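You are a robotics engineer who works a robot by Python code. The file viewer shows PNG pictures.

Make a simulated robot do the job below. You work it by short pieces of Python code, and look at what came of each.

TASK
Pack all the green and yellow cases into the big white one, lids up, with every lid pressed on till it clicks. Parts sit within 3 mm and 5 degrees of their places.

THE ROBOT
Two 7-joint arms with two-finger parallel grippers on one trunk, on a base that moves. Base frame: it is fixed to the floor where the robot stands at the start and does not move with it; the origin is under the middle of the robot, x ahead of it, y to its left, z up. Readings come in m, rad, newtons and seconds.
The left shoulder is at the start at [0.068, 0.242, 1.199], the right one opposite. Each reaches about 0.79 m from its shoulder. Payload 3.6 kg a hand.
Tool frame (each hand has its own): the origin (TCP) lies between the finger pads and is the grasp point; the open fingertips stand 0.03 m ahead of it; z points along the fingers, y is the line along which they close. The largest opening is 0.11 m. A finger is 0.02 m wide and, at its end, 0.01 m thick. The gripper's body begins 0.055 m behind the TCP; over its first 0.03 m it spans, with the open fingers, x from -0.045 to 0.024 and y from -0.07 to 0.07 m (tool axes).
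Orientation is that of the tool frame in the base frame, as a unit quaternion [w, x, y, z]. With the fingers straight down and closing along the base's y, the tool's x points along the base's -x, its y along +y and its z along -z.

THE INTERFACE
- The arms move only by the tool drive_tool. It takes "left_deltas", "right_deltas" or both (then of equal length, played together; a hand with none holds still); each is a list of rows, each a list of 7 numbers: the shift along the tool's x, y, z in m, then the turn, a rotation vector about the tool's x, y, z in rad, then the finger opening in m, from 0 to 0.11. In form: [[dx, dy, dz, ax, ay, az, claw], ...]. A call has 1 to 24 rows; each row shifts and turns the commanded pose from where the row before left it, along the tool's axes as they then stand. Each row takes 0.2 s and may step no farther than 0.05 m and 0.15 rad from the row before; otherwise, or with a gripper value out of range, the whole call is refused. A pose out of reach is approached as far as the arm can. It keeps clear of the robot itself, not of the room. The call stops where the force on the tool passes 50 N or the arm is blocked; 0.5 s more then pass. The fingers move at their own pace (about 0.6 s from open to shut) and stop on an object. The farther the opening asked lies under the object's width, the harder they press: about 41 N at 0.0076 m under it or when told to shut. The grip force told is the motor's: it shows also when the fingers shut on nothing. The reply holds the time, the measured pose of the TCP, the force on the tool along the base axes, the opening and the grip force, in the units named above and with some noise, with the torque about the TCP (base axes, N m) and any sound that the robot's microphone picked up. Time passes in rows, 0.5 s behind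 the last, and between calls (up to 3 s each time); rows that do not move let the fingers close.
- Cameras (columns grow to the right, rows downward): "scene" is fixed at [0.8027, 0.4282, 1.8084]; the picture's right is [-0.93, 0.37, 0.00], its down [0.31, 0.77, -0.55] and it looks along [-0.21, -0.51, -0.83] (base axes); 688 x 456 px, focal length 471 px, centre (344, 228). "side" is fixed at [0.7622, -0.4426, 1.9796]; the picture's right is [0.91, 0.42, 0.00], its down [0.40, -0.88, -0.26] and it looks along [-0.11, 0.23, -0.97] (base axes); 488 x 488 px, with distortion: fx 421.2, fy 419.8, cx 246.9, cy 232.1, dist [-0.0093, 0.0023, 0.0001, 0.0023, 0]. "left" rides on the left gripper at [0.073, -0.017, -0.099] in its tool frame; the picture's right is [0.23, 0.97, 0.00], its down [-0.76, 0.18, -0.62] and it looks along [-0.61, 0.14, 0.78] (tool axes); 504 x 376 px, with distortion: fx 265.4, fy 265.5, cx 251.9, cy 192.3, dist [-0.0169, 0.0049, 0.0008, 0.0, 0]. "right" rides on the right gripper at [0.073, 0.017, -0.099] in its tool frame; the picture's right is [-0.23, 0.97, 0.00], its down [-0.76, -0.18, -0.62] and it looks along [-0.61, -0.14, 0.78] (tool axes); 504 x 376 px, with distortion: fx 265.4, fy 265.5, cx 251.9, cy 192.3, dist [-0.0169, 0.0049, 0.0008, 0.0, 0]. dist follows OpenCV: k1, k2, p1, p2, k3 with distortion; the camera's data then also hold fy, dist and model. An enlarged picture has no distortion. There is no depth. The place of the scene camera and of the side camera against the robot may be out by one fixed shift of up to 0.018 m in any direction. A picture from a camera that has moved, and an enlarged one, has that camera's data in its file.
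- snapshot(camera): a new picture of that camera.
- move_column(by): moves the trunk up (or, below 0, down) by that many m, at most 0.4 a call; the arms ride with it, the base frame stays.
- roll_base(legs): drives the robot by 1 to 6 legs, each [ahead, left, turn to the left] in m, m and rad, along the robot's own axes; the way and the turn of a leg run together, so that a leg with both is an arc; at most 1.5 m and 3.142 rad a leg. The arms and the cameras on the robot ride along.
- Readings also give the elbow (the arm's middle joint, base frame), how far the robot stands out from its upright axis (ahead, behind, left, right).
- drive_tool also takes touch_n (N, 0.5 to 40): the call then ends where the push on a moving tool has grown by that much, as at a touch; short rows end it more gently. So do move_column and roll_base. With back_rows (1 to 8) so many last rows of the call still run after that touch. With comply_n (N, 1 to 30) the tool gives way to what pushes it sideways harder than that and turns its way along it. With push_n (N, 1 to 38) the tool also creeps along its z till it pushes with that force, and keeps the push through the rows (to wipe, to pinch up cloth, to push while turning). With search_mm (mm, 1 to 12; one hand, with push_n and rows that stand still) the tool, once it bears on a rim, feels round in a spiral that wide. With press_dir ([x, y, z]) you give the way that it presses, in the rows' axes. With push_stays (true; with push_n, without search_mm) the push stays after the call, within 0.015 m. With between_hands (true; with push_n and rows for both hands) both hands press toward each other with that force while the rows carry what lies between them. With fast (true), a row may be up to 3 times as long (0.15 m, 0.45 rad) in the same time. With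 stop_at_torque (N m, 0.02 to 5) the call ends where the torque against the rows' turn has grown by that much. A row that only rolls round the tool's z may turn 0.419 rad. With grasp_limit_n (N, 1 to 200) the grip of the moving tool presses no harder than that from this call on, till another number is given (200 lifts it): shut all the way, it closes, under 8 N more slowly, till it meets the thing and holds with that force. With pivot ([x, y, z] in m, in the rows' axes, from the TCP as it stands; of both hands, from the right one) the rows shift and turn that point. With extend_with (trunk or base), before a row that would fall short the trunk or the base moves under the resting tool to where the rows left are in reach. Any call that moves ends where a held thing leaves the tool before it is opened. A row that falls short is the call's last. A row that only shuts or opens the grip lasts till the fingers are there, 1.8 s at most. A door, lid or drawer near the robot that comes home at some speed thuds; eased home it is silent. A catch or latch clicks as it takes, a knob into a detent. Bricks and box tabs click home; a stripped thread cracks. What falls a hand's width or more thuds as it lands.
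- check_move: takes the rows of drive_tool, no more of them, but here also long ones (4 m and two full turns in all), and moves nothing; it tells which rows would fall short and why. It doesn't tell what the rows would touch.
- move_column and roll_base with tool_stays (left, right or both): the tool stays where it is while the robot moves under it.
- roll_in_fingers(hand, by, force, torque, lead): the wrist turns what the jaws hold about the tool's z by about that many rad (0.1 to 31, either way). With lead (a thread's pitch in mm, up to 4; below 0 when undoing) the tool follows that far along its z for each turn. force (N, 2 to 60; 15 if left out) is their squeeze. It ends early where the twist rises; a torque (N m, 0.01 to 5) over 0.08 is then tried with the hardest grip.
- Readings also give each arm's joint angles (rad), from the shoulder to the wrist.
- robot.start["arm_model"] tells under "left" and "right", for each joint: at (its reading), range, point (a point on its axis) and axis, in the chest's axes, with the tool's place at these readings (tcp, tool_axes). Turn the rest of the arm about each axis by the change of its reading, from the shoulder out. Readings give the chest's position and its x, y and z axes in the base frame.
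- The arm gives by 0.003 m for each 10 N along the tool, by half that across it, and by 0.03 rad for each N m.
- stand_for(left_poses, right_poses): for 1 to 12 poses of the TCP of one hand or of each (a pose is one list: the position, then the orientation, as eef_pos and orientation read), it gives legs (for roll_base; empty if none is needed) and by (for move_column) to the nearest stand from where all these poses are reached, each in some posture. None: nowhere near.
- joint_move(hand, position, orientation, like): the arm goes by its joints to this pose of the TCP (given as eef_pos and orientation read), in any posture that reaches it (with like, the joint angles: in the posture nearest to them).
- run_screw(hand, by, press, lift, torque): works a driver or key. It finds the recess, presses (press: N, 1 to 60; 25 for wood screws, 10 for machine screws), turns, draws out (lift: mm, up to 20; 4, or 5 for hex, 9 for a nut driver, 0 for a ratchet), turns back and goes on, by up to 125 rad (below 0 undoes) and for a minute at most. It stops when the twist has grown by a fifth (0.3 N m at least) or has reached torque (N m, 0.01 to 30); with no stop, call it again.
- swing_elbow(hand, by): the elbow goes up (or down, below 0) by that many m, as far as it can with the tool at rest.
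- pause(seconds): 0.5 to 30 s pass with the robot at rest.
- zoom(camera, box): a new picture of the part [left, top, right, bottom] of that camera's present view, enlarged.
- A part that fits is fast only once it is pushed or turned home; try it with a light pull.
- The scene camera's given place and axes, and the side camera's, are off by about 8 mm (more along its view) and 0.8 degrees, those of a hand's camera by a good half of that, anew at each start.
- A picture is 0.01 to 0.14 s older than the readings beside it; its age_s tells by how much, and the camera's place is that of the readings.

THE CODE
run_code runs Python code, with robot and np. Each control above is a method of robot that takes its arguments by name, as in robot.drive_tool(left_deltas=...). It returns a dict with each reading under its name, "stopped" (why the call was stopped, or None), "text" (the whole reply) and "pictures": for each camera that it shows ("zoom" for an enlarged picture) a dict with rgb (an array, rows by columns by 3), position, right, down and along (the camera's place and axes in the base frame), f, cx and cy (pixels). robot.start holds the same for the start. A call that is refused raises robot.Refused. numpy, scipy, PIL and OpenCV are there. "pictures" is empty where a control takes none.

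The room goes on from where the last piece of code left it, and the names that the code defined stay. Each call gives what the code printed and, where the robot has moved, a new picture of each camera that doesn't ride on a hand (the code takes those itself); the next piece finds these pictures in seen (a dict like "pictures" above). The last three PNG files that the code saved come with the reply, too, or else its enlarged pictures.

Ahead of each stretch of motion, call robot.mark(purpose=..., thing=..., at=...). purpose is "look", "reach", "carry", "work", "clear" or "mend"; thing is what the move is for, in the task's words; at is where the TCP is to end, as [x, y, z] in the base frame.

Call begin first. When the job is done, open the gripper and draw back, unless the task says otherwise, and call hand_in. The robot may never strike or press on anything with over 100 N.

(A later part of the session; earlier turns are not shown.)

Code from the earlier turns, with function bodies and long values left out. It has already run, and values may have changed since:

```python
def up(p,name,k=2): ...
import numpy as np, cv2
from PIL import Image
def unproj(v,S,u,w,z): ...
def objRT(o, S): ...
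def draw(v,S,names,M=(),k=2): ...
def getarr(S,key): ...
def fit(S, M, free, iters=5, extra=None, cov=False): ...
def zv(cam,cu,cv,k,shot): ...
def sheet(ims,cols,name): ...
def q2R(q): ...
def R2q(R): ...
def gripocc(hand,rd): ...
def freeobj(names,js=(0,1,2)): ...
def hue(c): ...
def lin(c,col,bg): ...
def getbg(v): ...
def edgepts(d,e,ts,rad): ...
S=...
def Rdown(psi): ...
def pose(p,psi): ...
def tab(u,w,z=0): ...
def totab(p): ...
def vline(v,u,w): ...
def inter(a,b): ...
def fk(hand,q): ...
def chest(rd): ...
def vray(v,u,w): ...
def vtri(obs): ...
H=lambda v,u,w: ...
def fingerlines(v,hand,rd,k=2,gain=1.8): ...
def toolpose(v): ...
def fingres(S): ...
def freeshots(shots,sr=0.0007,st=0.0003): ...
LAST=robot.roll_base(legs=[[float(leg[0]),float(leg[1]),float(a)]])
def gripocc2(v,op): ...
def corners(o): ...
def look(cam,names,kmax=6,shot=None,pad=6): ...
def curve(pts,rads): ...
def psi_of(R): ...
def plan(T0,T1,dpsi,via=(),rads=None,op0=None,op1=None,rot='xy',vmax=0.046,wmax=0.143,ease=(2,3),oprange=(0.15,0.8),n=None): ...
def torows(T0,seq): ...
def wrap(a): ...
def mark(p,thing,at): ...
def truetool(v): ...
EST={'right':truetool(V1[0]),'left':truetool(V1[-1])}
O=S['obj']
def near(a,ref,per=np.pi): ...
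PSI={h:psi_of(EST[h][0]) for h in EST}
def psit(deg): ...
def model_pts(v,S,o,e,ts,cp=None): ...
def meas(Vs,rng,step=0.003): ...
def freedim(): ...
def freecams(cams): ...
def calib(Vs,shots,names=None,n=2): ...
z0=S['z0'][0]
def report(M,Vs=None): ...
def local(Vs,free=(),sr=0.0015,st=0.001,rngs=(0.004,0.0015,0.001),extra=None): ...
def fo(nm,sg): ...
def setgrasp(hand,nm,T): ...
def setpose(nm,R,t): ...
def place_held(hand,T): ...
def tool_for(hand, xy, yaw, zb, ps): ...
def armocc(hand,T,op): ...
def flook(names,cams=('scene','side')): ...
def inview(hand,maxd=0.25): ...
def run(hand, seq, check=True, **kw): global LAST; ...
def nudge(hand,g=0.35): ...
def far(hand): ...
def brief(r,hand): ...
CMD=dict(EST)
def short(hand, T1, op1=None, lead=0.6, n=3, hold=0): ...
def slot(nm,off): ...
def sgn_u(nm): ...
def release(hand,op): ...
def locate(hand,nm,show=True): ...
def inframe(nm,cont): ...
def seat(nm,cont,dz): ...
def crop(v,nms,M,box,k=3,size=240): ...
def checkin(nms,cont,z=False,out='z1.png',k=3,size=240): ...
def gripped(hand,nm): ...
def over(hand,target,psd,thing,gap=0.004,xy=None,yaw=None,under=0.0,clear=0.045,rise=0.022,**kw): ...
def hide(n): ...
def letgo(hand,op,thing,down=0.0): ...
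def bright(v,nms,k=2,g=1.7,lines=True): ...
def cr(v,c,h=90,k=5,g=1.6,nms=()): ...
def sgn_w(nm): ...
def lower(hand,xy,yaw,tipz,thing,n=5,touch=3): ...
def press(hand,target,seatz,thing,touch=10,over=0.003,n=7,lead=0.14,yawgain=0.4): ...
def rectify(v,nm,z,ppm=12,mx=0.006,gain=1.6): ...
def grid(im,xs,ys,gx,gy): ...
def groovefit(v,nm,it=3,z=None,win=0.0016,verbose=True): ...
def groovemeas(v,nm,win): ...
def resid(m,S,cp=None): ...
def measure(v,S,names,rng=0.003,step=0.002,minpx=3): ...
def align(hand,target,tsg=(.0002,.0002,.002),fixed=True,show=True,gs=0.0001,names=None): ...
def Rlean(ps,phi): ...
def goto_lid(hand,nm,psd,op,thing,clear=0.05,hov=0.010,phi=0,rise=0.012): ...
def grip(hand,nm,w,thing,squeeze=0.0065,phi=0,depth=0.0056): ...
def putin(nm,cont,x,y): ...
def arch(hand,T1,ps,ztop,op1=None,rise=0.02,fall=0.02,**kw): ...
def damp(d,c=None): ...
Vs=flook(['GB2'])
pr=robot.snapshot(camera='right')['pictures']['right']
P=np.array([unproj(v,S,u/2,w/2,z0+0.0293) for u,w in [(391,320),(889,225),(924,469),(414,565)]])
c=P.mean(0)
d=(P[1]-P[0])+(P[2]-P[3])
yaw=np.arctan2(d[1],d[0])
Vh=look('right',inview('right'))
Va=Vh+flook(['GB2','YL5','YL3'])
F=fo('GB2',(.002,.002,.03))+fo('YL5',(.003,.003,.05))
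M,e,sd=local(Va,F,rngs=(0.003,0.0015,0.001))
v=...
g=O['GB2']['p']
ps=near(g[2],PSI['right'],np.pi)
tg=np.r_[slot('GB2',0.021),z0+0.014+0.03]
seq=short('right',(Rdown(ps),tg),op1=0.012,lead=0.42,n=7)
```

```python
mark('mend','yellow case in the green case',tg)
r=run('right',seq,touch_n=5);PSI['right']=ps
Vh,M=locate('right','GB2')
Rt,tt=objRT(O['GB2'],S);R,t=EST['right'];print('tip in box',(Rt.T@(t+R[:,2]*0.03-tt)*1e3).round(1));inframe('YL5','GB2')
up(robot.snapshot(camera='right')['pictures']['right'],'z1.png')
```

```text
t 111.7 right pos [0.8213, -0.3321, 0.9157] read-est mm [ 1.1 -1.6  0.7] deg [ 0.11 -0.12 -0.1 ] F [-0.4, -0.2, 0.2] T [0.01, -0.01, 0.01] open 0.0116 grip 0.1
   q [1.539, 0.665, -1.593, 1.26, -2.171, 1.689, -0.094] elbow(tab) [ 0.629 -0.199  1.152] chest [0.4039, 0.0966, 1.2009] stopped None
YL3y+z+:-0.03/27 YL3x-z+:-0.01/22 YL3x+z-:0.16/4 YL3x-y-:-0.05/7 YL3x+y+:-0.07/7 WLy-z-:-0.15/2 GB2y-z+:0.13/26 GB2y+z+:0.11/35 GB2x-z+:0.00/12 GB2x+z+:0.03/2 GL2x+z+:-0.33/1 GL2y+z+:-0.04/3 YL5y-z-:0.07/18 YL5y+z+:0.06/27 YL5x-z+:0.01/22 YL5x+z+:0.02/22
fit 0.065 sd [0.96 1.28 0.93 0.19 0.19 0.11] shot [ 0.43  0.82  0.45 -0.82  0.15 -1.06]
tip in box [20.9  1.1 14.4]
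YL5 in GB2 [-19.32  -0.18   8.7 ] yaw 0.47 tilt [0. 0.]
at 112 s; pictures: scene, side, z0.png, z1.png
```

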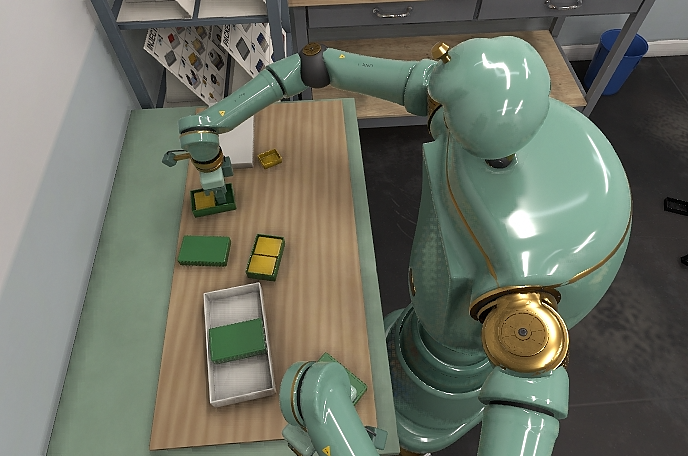

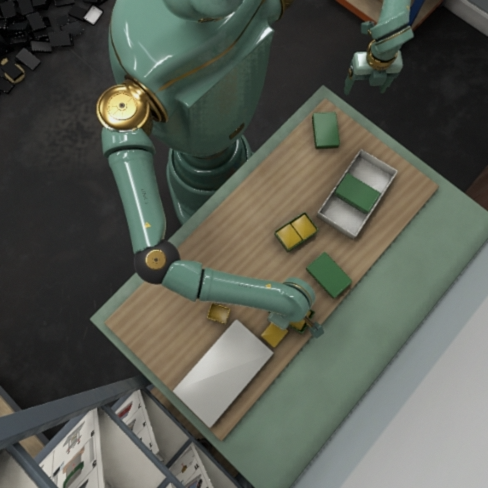

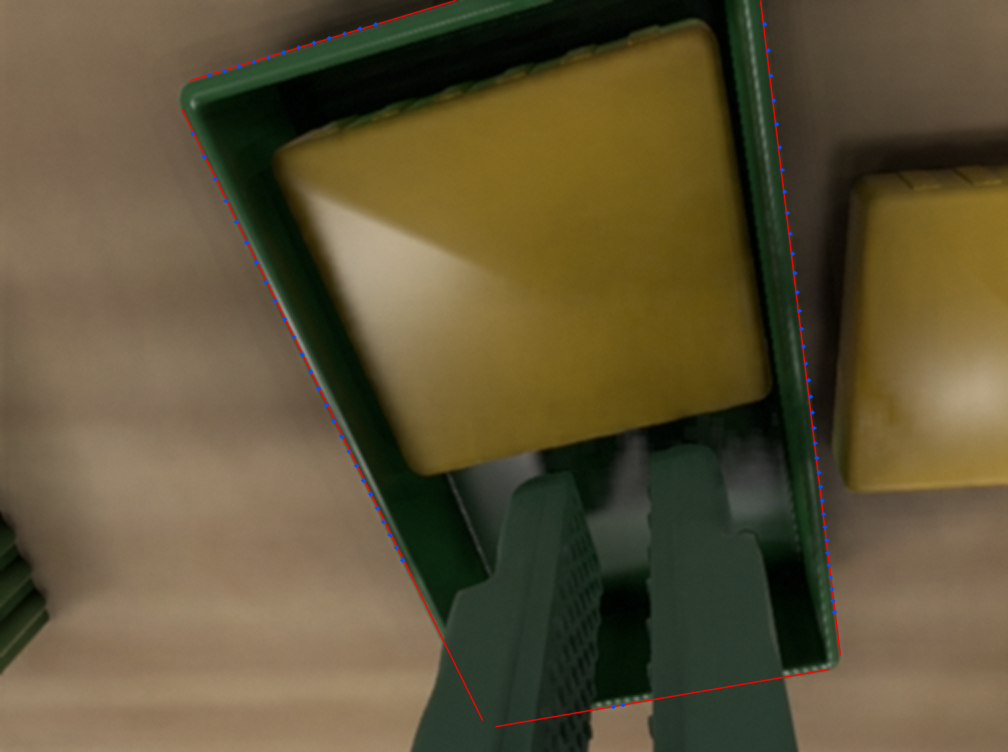

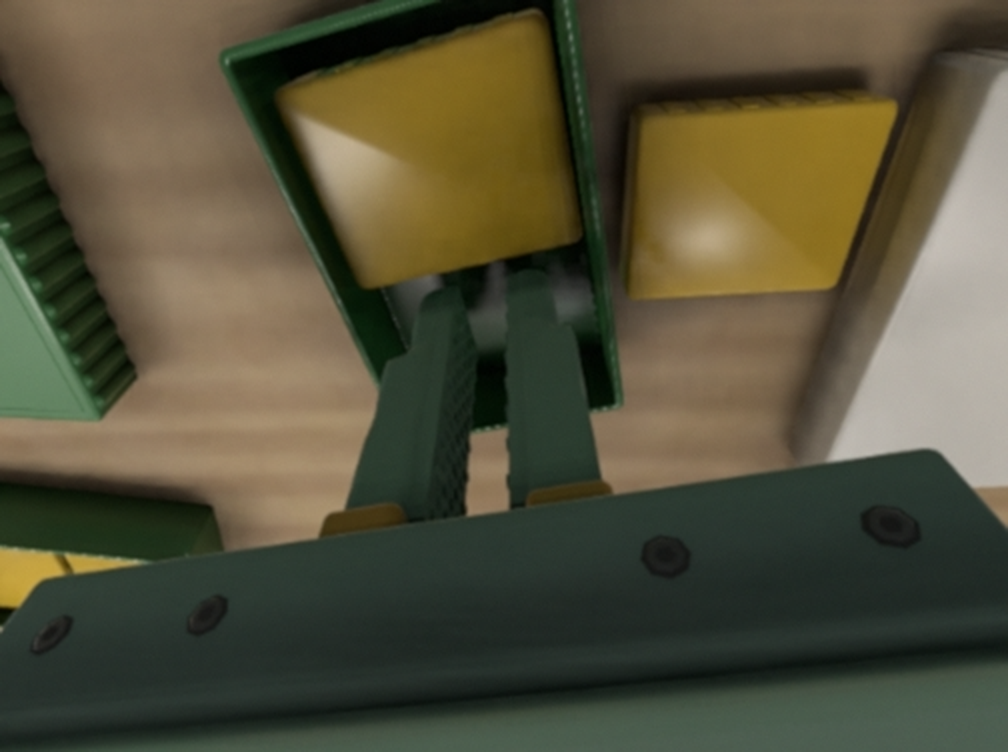

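```python
R,t=EST['right'];d=-np.r_[np.cos(O['GB2']['p'][2]),np.sin(O['GB2']['p'][2]),0]*0.0125
mark('mend','yellow case in the green case',t+d)
r=run('right',[(R,t+d*s,0.012) for s in(0.3,0.6,0.85,1.0)],touch_n=4)
putin('YL5','GB2',-0.0242,0)
Vh=look('right',inview('right'));Va=Vh+flook(['GB2','YL5'])
M,e,sd=local(Va,fo('GB2',(.001,.001,.02))+fo('YL5',(.003,.003,.05)),rngs=(0.003,0.0015,0.001));report(M);inframe('YL5','GB2')
print(totab(O['GB2']['p'][:2]),np.degrees(O['GB2']['p'][2])+17.6);EST['right']=truetool(Vh[0])
Rt,tt=objRT(O['GB2'],S);R,t=EST['right'];print('tip in box',(Rt.T@(t+R[:,2]*0.03-tt)*1e3).round(1))
for i,v in enumerate([x for x in Va if x.names==['GB2']][:2]): Image.fromarray(draw(v,S,['GB2','YL5'],M,k=2)).save('z%d.png'%i)
```

```text
t 113.0 right pos [0.8316, -0.3338, 0.9155] read-est mm [-1.  -0.5  0.2] deg [0.06 0.1  0.13] F [1.3, 0.3, -0.7] T [0.0, 0.0, 0.02] open 0.0116 grip 0.1
   q [1.543, 0.621, -1.595, 1.178, -2.161, 1.688, -0.133] elbow(tab) [ 0.637 -0.192  1.153] chest [0.4038, 0.0965, 1.2009] stopped None
YL3y+z+:-0.02/27 YL3x-z+:0.01/22 YL3x+z-:0.34/7 YL3x-y-:-0.03/7 YL3x+y+:-0.05/7 WLy-z-:0.18/2 GB2y-z+:0.19/21 GB2y+z+:0.11/30 GB2x-z-:0.01/31 GB2x+z+:0.10/2 GB2x-y-:-0.11/8 GL2x+z+:-0.14/2 GL2y+z+:-0.02/4 YL5y+z+:-0.01/10 YL5x-z+:0.01/22 YL5x+z+:0.01/22 GB2y-z-:-0.12/40 GB2y+z+:-0.04/7 GB2x-z+:0.13/32 GB2x+z-:-0.07/32 GB2x-y-:-0.08/14 GB2x+y+:-0.09/14 YL5y-z+:0.02/21
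YL5 in GB2 [-23.9   -0.16   8.7 ] yaw -0.14 tilt [0. 0.]
[ 0.9025 -0.0634  0.    ] 189.90504687601646
tip in box [ 8.8  1.6 14. ]
at 113 s; pictures: scene, side, z0.png, z1.png
```

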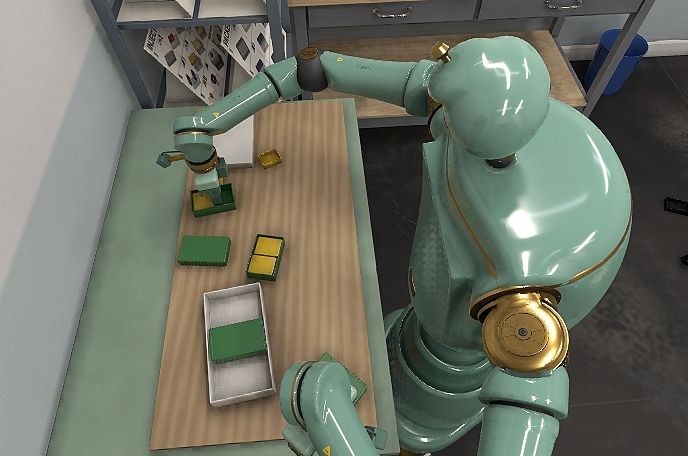

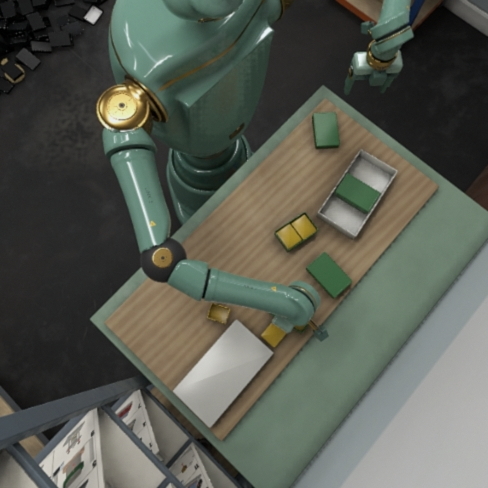

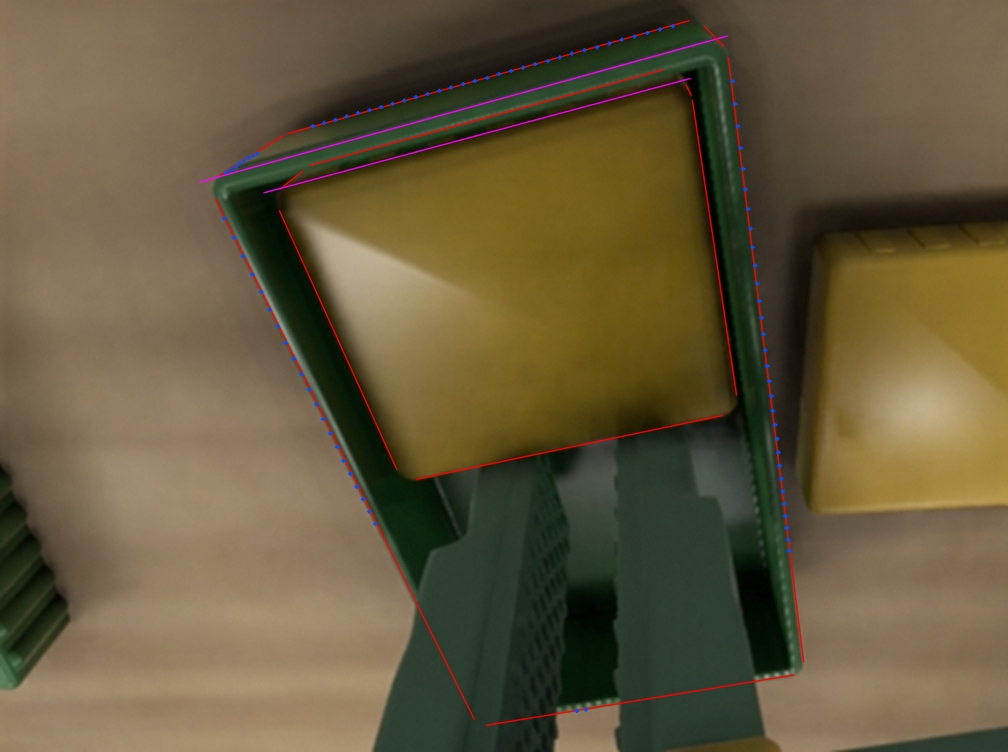

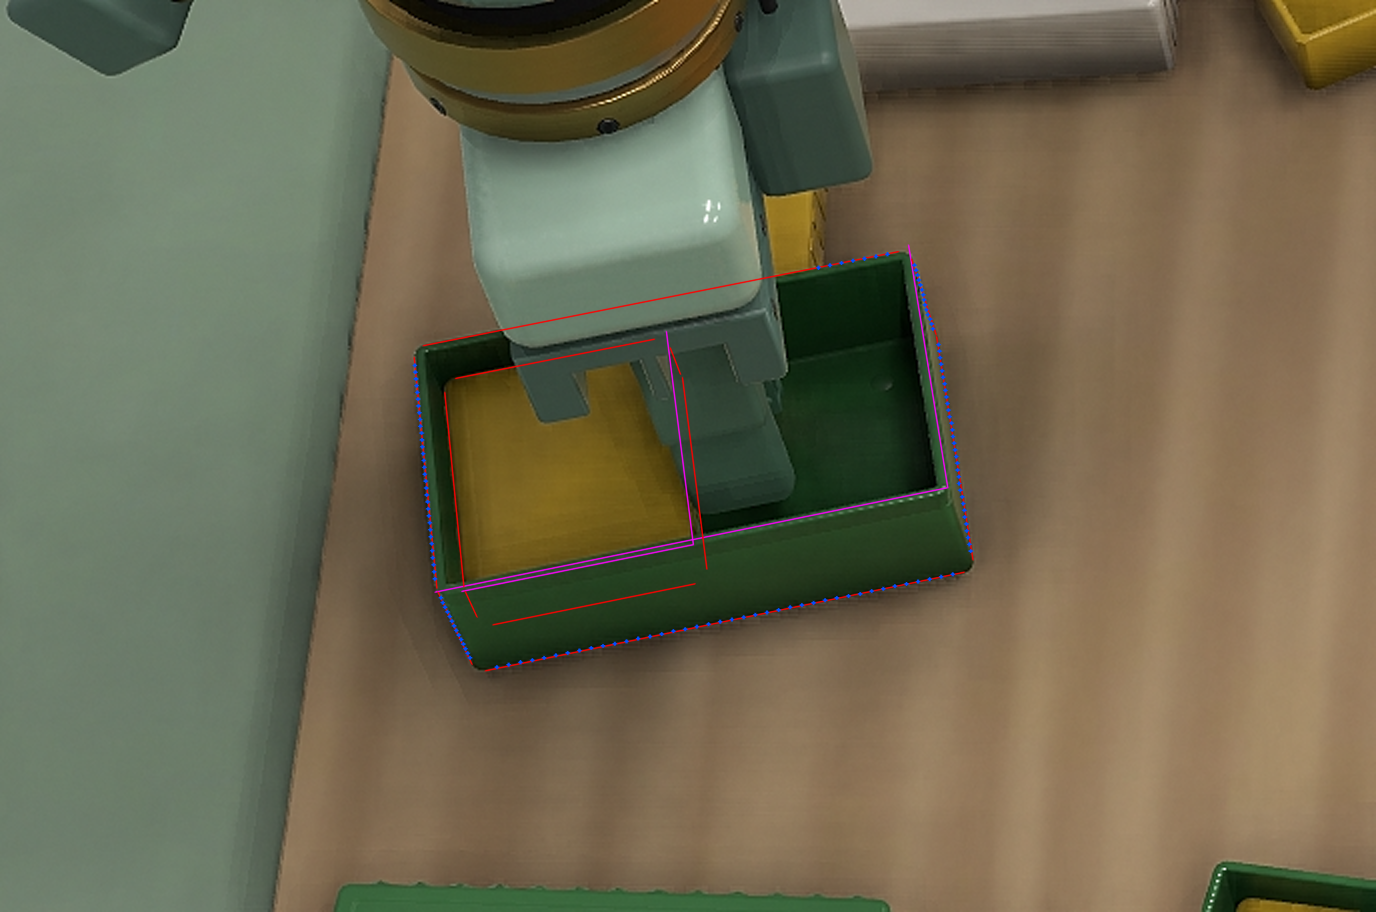

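```python
hand='right';far(hand);R,t=EST[hand];E0=EST[hand]
bk=np.r_[np.cos(O['GB2']['p'][2]),np.sin(O['GB2']['p'][2]),0]
pre=[(R,t+bk*0.003+[0,0,0.003],0.012),(R,t+bk*0.004+[0,0,0.014],0.012)]
EST[hand]=pre[-1][:2]
o=O['YL3'];ps=near(o['p'][2],psit(-90),np.pi/2);R1=Rdown(ps)
tg=np.array([*o['p'][:2],z0+S['dim']['yl'][2]+0.010+0.03])
seq=pre+arch(hand,(R1,tg),ps,z0+0.03+0.058,op1=0.060,rise=0.014,fall=0.02)
EST[hand]=E0
for Rr,tt,op in seq:print(np.round(totab(tt),4),round(tt[2]-0.03-z0,4),round(np.degrees(psi_of(Rr))+17.6,1),round(op,3))
print(robot.check_move(right_deltas=torows(EST[hand],seq+[(R1,tg-[0,0,0.017],0.06)]))['text'])
```

```text
[ 0.891  -0.0653  0.9181] 0.0171 189.8 0.012
[ 0.89   -0.0655  0.9291] 0.0281 189.8 0.012
[ 0.89   -0.0655  0.9444] 0.0434 189.9 0.012
[ 0.8911 -0.07    0.9526] 0.0517 195.3 0.012
[ 0.8926 -0.0767  0.9562] 0.0552 -156.6 0.013
[ 0.8942 -0.0835  0.9579] 0.0569 -148.4 0.021
[ 0.8958 -0.0902  0.9587] 0.0577 -140.3 0.028
[ 0.8974 -0.0969  0.959 ] 0.058 -132.1 0.036
[ 0.8989 -0.1037  0.9589] 0.0579 -123.9 0.043
[ 0.9005 -0.1104  0.9585] 0.0575 -115.8 0.051
[ 0.9021 -0.1172  0.9575] 0.0565 -107.6 0.058
[ 0.9037 -0.1239  0.9555] 0.0545 -99.5 0.06
[ 0.9048 -0.1289  0.9524] 0.0515 -93.4 0.06
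[ 0.9056 -0.1321  0.9448] 0.0438 -89.5 0.06
[ 0.9056 -0.1321  0.9333] 0.0324 -89.5 0.06
[ 0.9056 -0.1321  0.9285] 0.0276 -89.5 0.06
[ 0.9056 -0.1321  0.9253] 0.0244 -89.5 0.06
every row is in reach
at 113 s; pictures: scene, side
```

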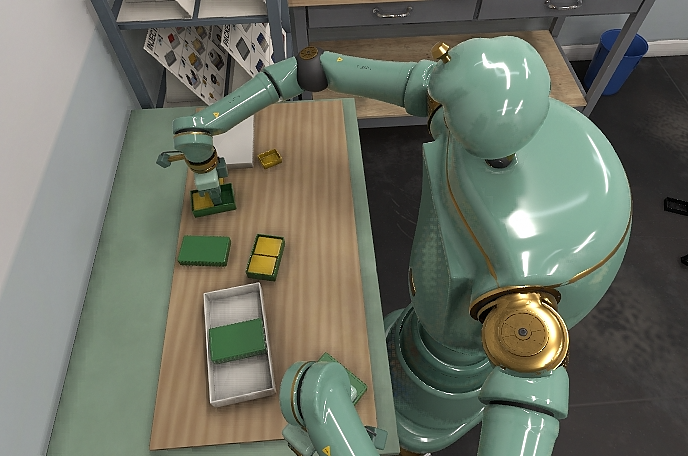

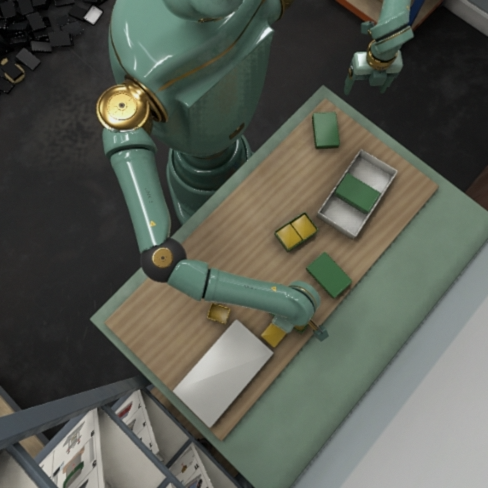

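```python
mark('reach','yellow lid',tg);r=run('right',seq);PSI['right']=ps
Vh,M=locate('right','YL3')
R,t=EST['right'];print('tip-lid',((t+R[:,2]*0.03)[:2]-O['YL3']['p'][:2])*1e3,(t[2]-0.03-z0))
checkin(['YL5'],'GB2')
```

```text
t 116.7 right pos [0.8219, -0.3988, 0.9248] read-est mm [-1.3  1.  -0.5] deg [ 0.04 -0.25  0.12] F [-0.7, 0.8, 0.3] T [0.03, -0.03, -0.05] open 0.0598 grip 0.0
   q [1.641, 0.67, -1.756, 1.054, -1.981, 1.607, -1.696] elbow(tab) [ 0.629 -0.204  1.176] chest [0.4039, 0.0965, 1.2008] stopped None
YB3y+z-:0.01/25 YB3x-z+:-0.05/14 YB3x+z-:-0.24/6 YB3x-y+:-0.00/9 YL3y-z+:0.35/5 YL3y+z+:0.06/27 YL3x-z+:0.00/7 WLy-z+:0.15/6 WLx+y-:-0.13/11 GB2y+z+:-0.00/36 GB2x-z+:-0.01/5 GB2x+z+:0.02/29 YL5y-z+:0.06/4 YL5y+z+:0.08/14 YL5x-z+:-0.00/22
fit 0.045 sd [1.29 0.8  0.72 0.16 0.21 0.13] shot [-0.4   2.98 -1.21 -0.33 -0.22 -0.86]
tip-lid [-0.611   1.8609] 0.02318669054079847
YL5y-z+:-0.06/5 YL5y+z-:-0.01/22 YL5x-z+:0.01/15 YL5x-y+:-0.15/5 GB2y-z-:-0.04/40 GB2y+z+:-0.02/40 GB2x-z+:0.05/32 GB2x+z-:-0.01/32 GB2x-y-:-0.15/14 GB2x+y+:-0.07/14 GB2y-z+:0.01/21 GB2x+z-:0.10/2
YL5 in GB2 [-24.01  -0.07   8.7 ] yaw 0.01 tilt [0. 0.]
[0.07 0.09 2.69 0.11 0.16 6.08]
at 117 s; pictures: scene, side, z0.png, z1.png
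```

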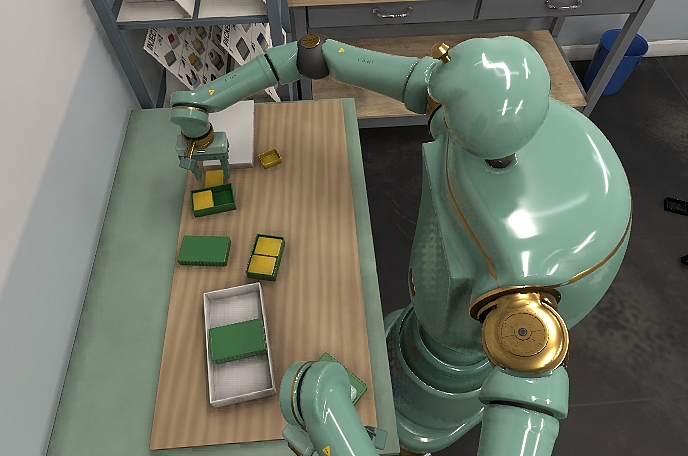

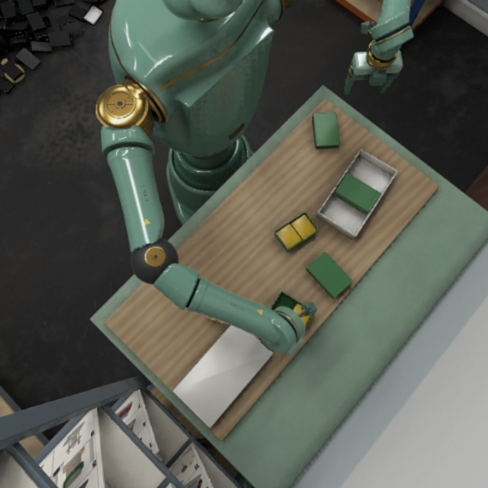

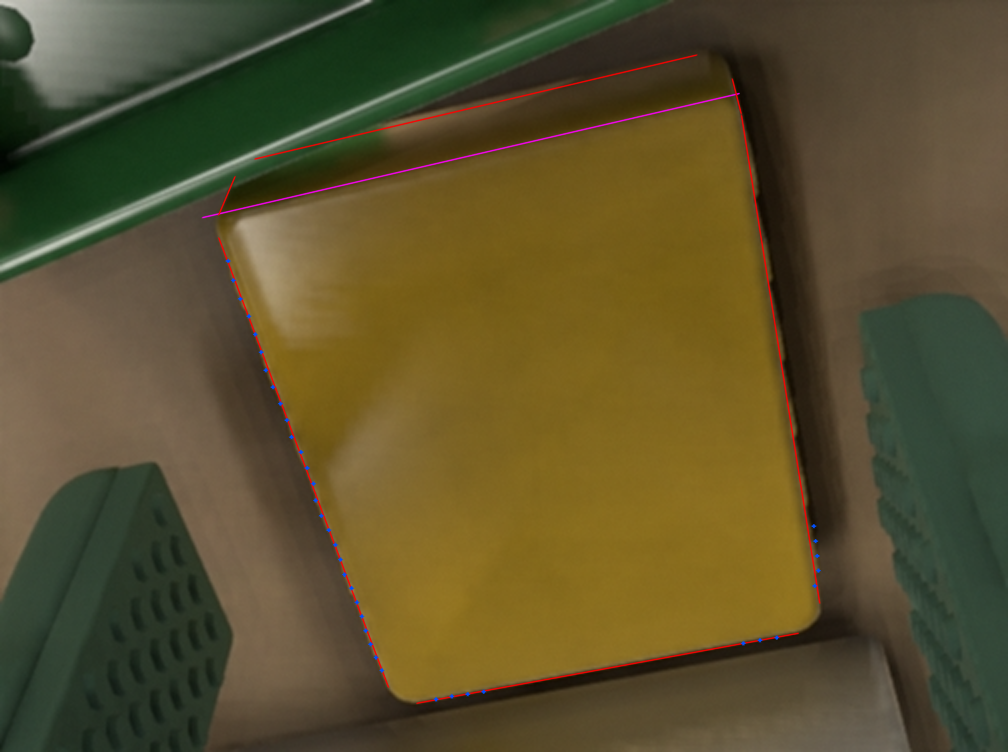

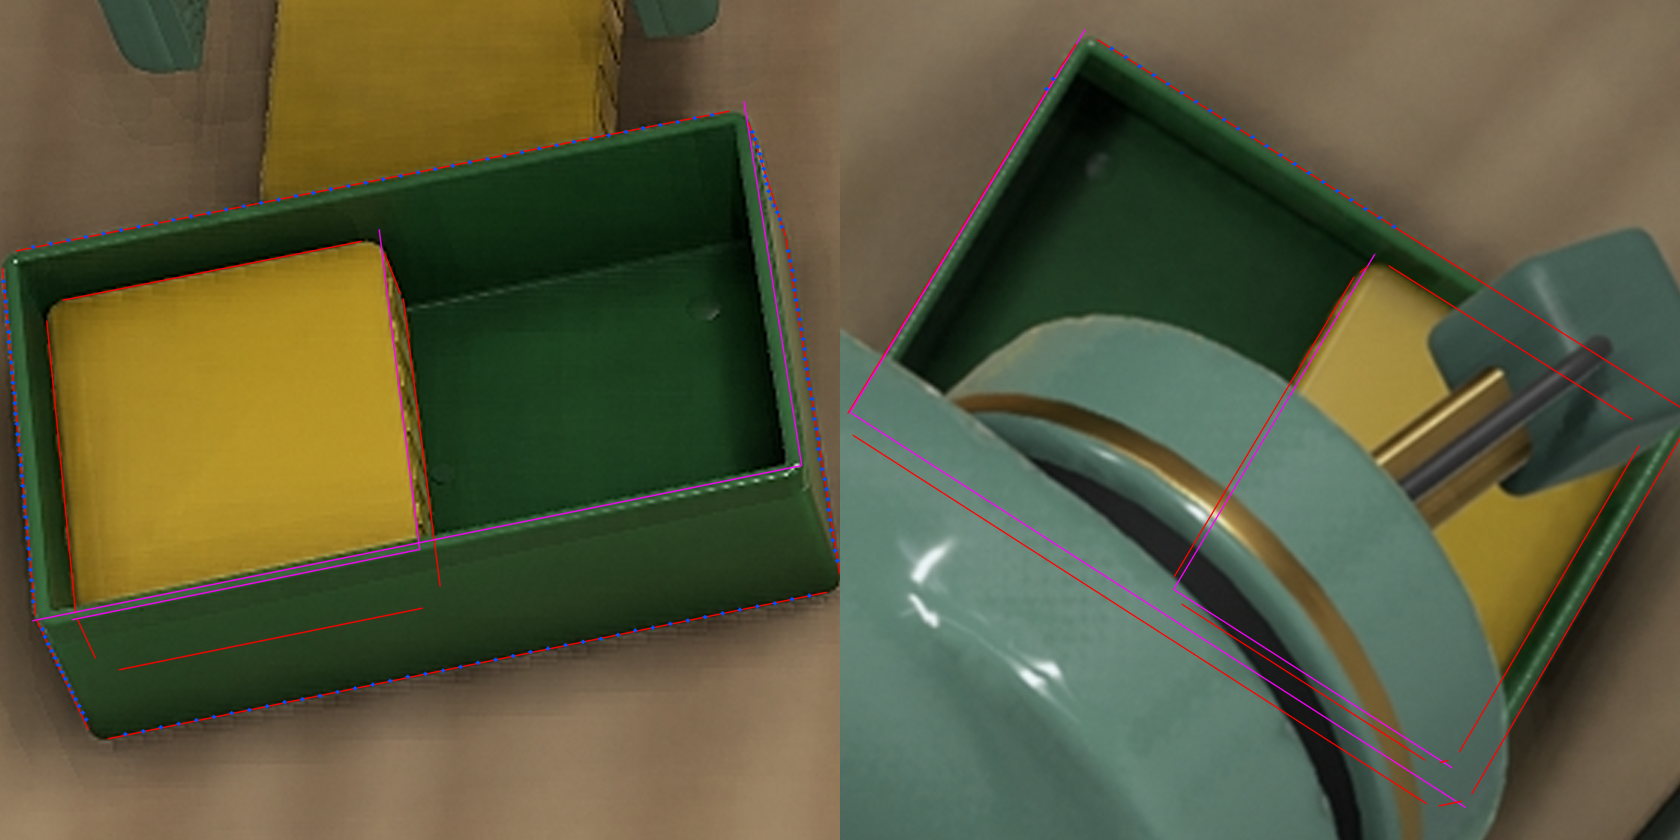

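```python
r=grip('right','YL3',0.0458,'yellow lid')
Vh=gripped('right','YL3')
```

```text
t 118.9 right pos [0.8246, -0.4004, 0.911] read-est mm [ 1.6 -1.6  1.3] deg [ 0.15 -0.12 -0.  ] F [0.14, 0.08, 0.09] T [0.02, 0.0, 0.0] open 0.045 grip 24.6
   q [1.613, 0.653, -1.752, 1.016, -1.976, 1.583, -1.705] elbow(tab) [ 0.631 -0.2    1.17 ] chest [0.4038, 0.0966, 1.2009] stopped None
YB3y+z-:-0.01/25 YB3x-z+:-0.04/7 YB3x+z-:-0.20/11 YB3x-y+:-0.01/9 YL3y+z+:0.01/13 YL3x-z+:0.00/21 GB2y+z+:0.02/37 GB2x-z+:0.02/5 GB2x+z+:0.04/29 YL5y-z+:0.05/4 YL5y+z+:0.07/14 YL5x-z+:-0.01/22
fit 0.035 sd [1.35 0.77 0.76 0.16 0.2  0.12] shot [-1.03  3.19 -1.35  0.15 -1.17 -1.11]
grasp YL3 [-0.98 -0.23 39.63] yaw/tilt deg [-0.15 -0.05 -0.15]
true-cmd mm [ 0.54  1.06 -0.29] deg [-0.01  0.16  0.21]
at 119 s; pictures: scene, side, z0.png
```

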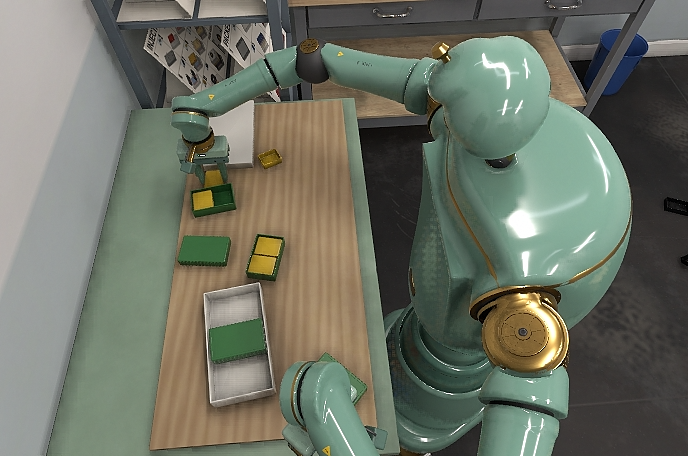

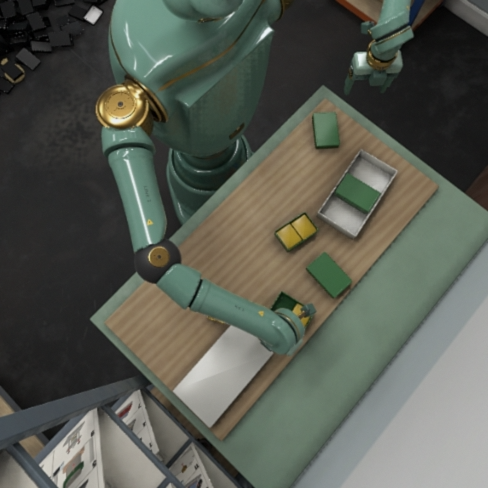

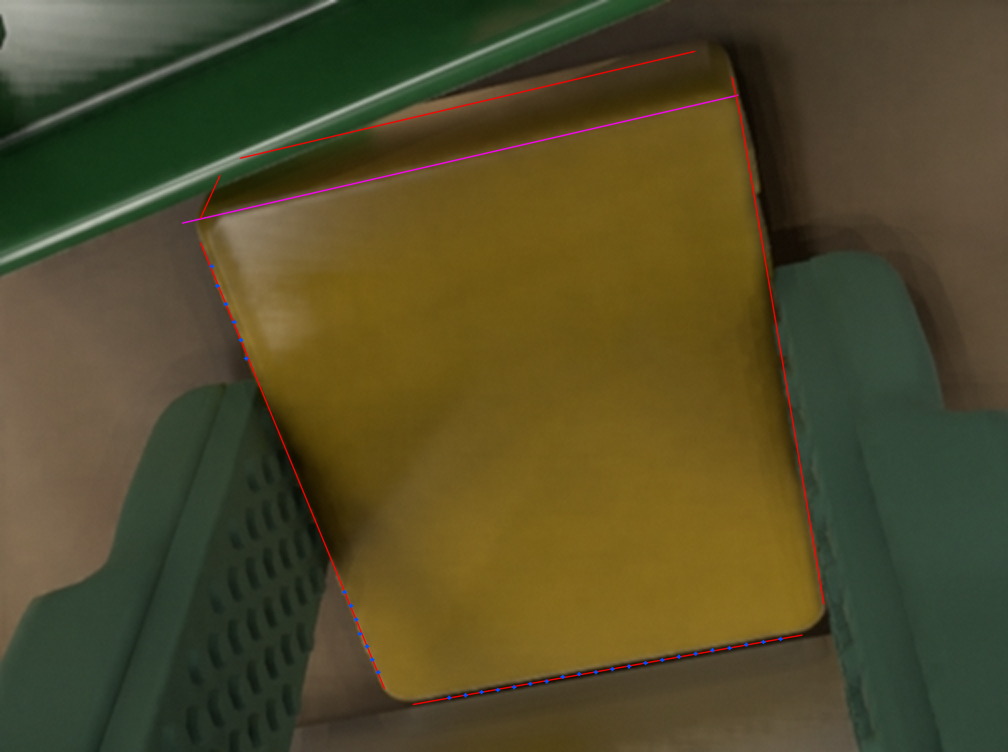

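```python
r=over('right','YB3',-156,'yellow lid',rise=0.032)
Vs,M=align('right','YB3',gs=0.0004)
```

```text
14
t 122.0 right pos [0.6711, -0.4157, 0.9327] read-est mm [-2.2 -1.5 -0.9] deg [ 0.1  -0.29  0.12] F [0.3, -0.3, -0.2] T [0.03, 0.02, -0.02] open 0.045 grip 24.6
   q [1.602, 1.201, -1.676, 1.737, -2.135, 1.642, -0.387] elbow(tab) [ 0.509 -0.309  1.181] chest [0.4037, 0.0964, 1.2008] stopped None
right YB3x+z-:0.14/20 YB3x+y+:-0.04/7 YL3y-z+:0.18/5 YL3y+z+:0.04/12 YL3x-z+:0.01/22 WLy+z+:0.03/26 WLx+z+:0.02/5
scene YL3y-z+:-0.05/5 YL3x-z+:-0.11/10 YL3x-y+:-0.21/7 YL3x+y-:-1.02/7 YB3y+z-:0.09/25 YB3x+z-:-0.75/18 YB3x-y+:-0.15/9 YB3x+y-:-0.98/3
fit 0.108 sd [1.45 1.45 1.1  0.24 0.24 0.29] shot [ 0.09  0.79 -0.82 -1.75  0.34 -1.58] tie [ 1.7 -0.1  0.5 -0.6  0.1  0.9]
true-est mm [-2.18 -1.29 -0.48] deg [-0.01 -0.2   0.1 ]
grasp YL3 [-0.29 -0.15 39.42] yaw/tilt deg [ 0.17 -0.09  0.07]
held in target frame mm [-1.62 -1.06 22.77] yaw -0.2 tilt [ 0.19 -0.24]
at 122 s; pictures: scene, side, z0.png, z1.png, z2.png
```

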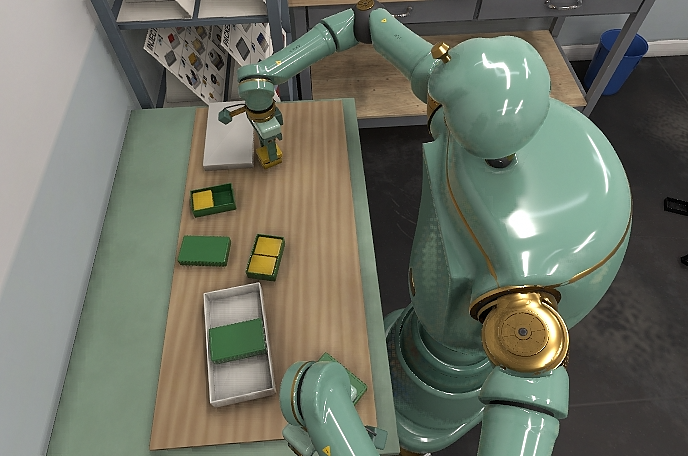

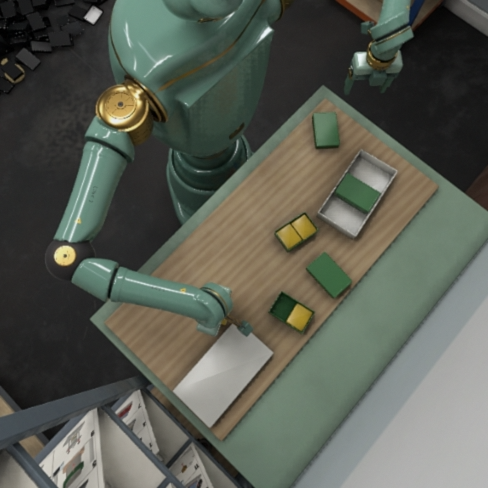

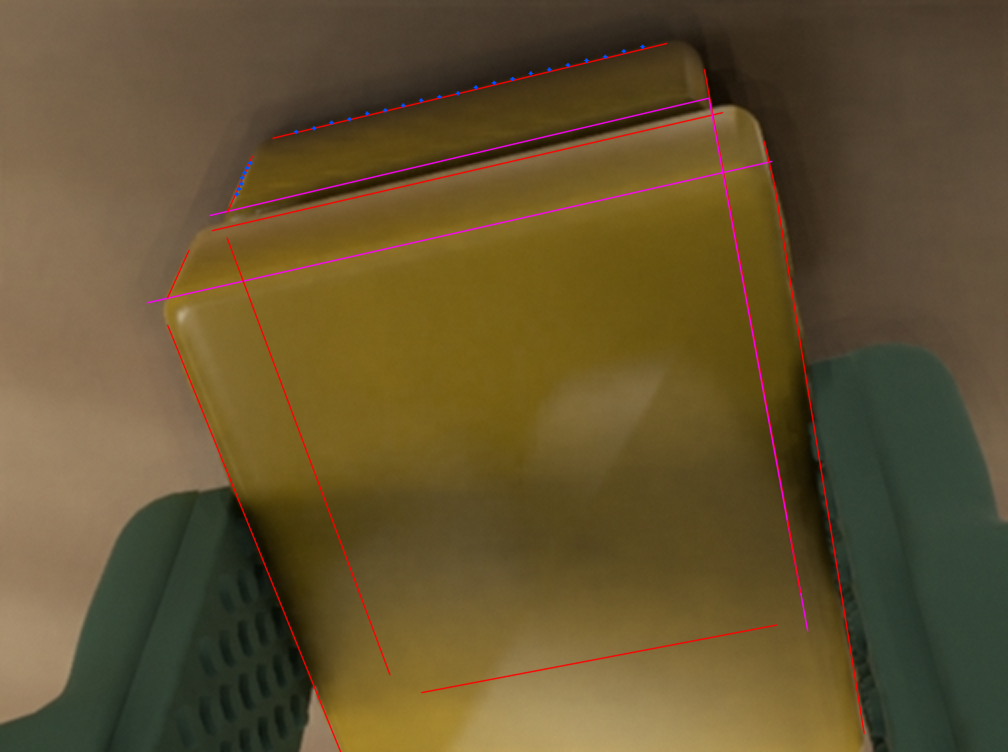

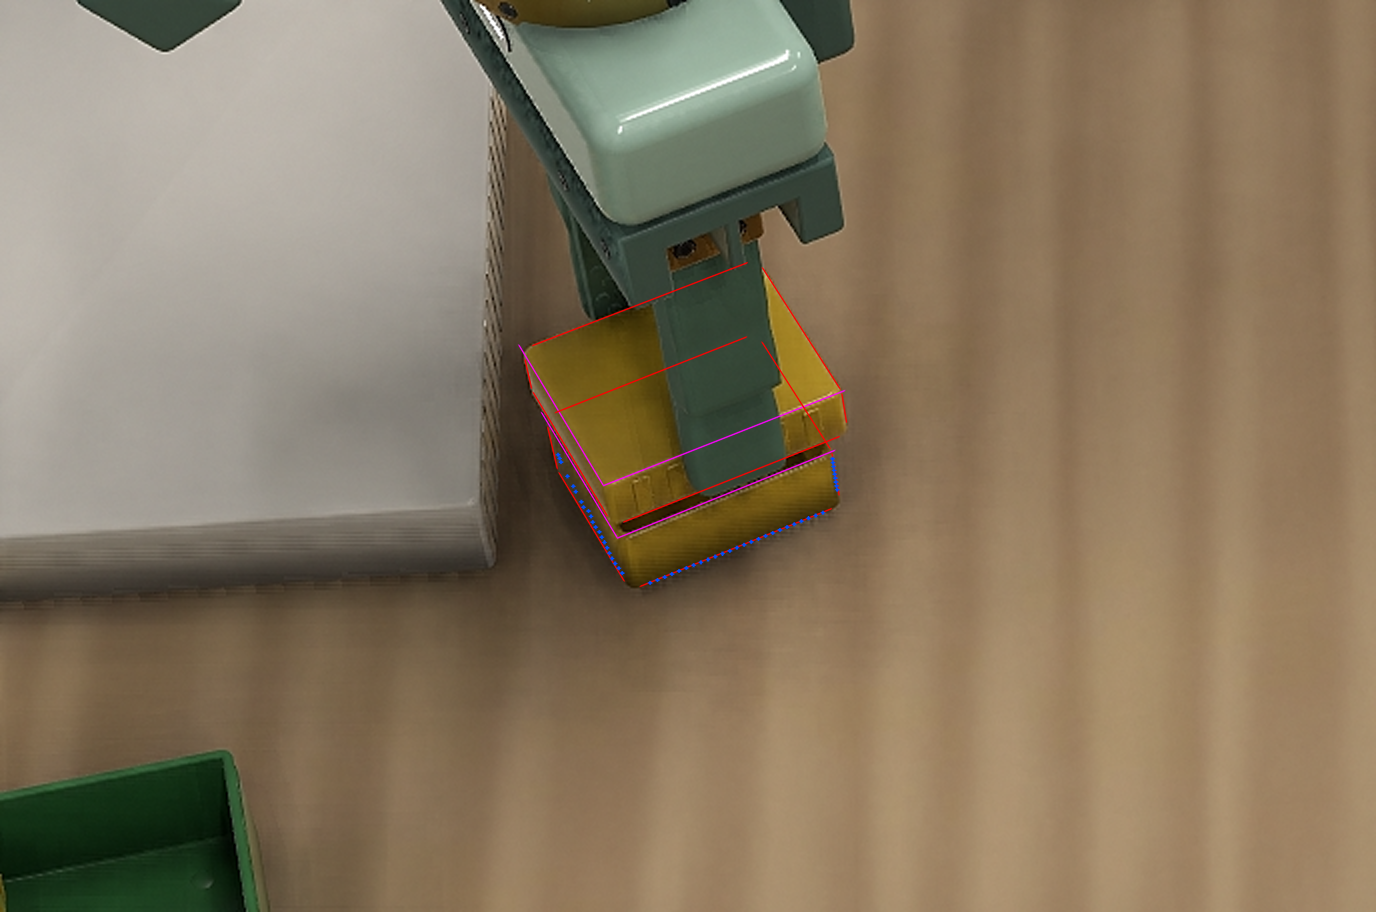

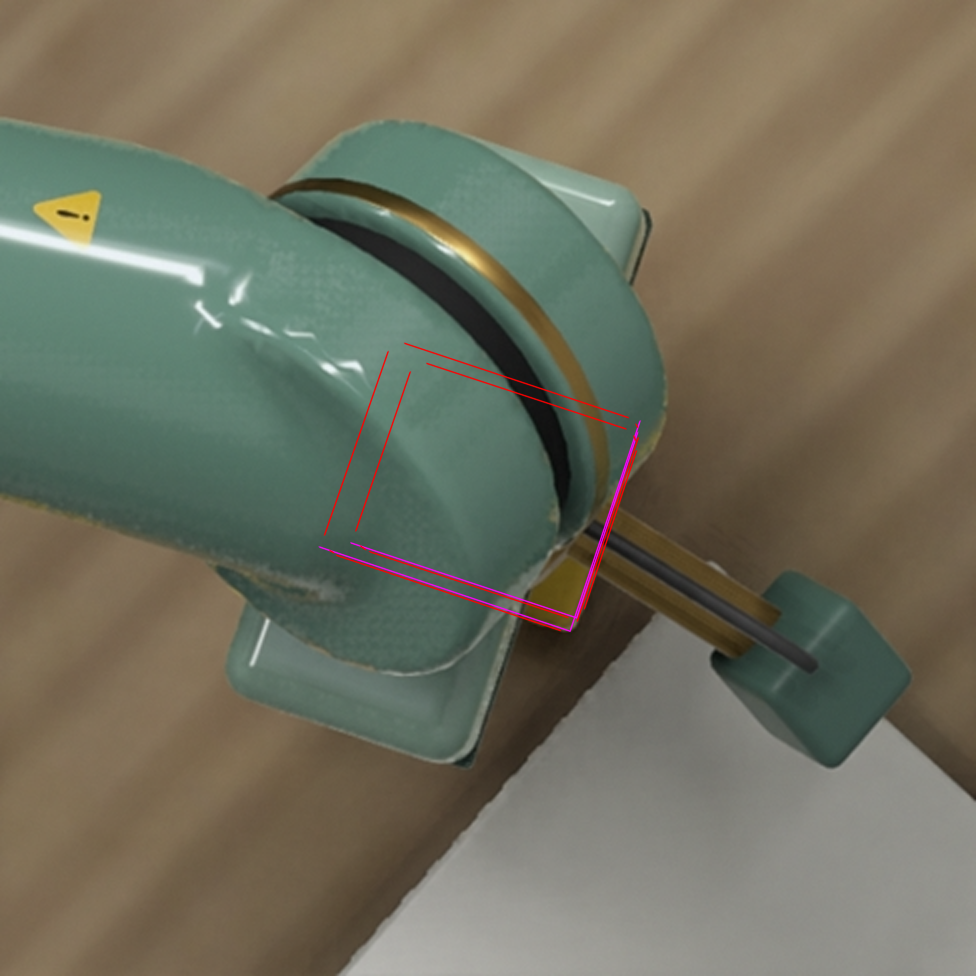

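```python
r=press('right','YB3',0.006,'yellow lid');print(r['text'][-300:])
Vs,M=align('right','YB3',tsg=(.001,.001,.02),gs=0.0003)
```

```text
t 123.6 right pos [0.6734, -0.4144, 0.9158] read-est mm [1.7 0.5 2.4] deg [-0.11 -0.21 -0.17] F [0.3, -0.6, 6.6] T [-0.05, 0.05, -0.03] open 0.045 grip 24.5
   q [1.56, 1.182, -1.677, 1.716, -2.136, 1.595, -0.367] elbow(tab) [ 0.511 -0.307  1.177] chest [0.4042, 0.0969, 1.2017] stopped None
   >> heard : snap
 of: [3.491, -2.618]
trunk travel left (down, up): [-0.314, 0.449]
robot x, y, heading: [0.3588, 0.1126, -0.322]
stands out: [0.564, 0.318, 0.598, 0.585]
chest position: [0.4042, 0.0969, 1.2017]
chest axes: [[0.9394, -0.3153, -0.1348], [0.3182, 0.948, -0.0003], [0.1279, -0.0426, 0.9909]]
heard: snap
right YL3y+z+:0.00/12 WLy+z+:0.00/23 WLx+z+:0.01/5
scene YL3y-z+:-0.02/7 YL3x-z+:0.01/8 YL3x-y+:-0.11/7 YL3x+y-:-1.14/5
fit 0.053 sd [1.46 1.47 1.21 0.25 0.24 0.38] shot [-0.01  0.16  0.05 -1.02 -0.32 -0.97] tie [-0.1  0.3 -0.2 -0.1  0.1 -0.3]
true-est mm [1.43 0.74 2.99] deg [-0.26 -0.04 -0.08]
grasp YL3 [-0.31 -0.26 39.5 ] yaw/tilt deg [ 0.08 -0.11  0.11]
held in target frame mm [ 0.6  -0.09  5.92] yaw -0.12 tilt [-0.04 -0.27]
at 124 s; pictures: scene, side, z0.png, z1.png, z2.png
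```

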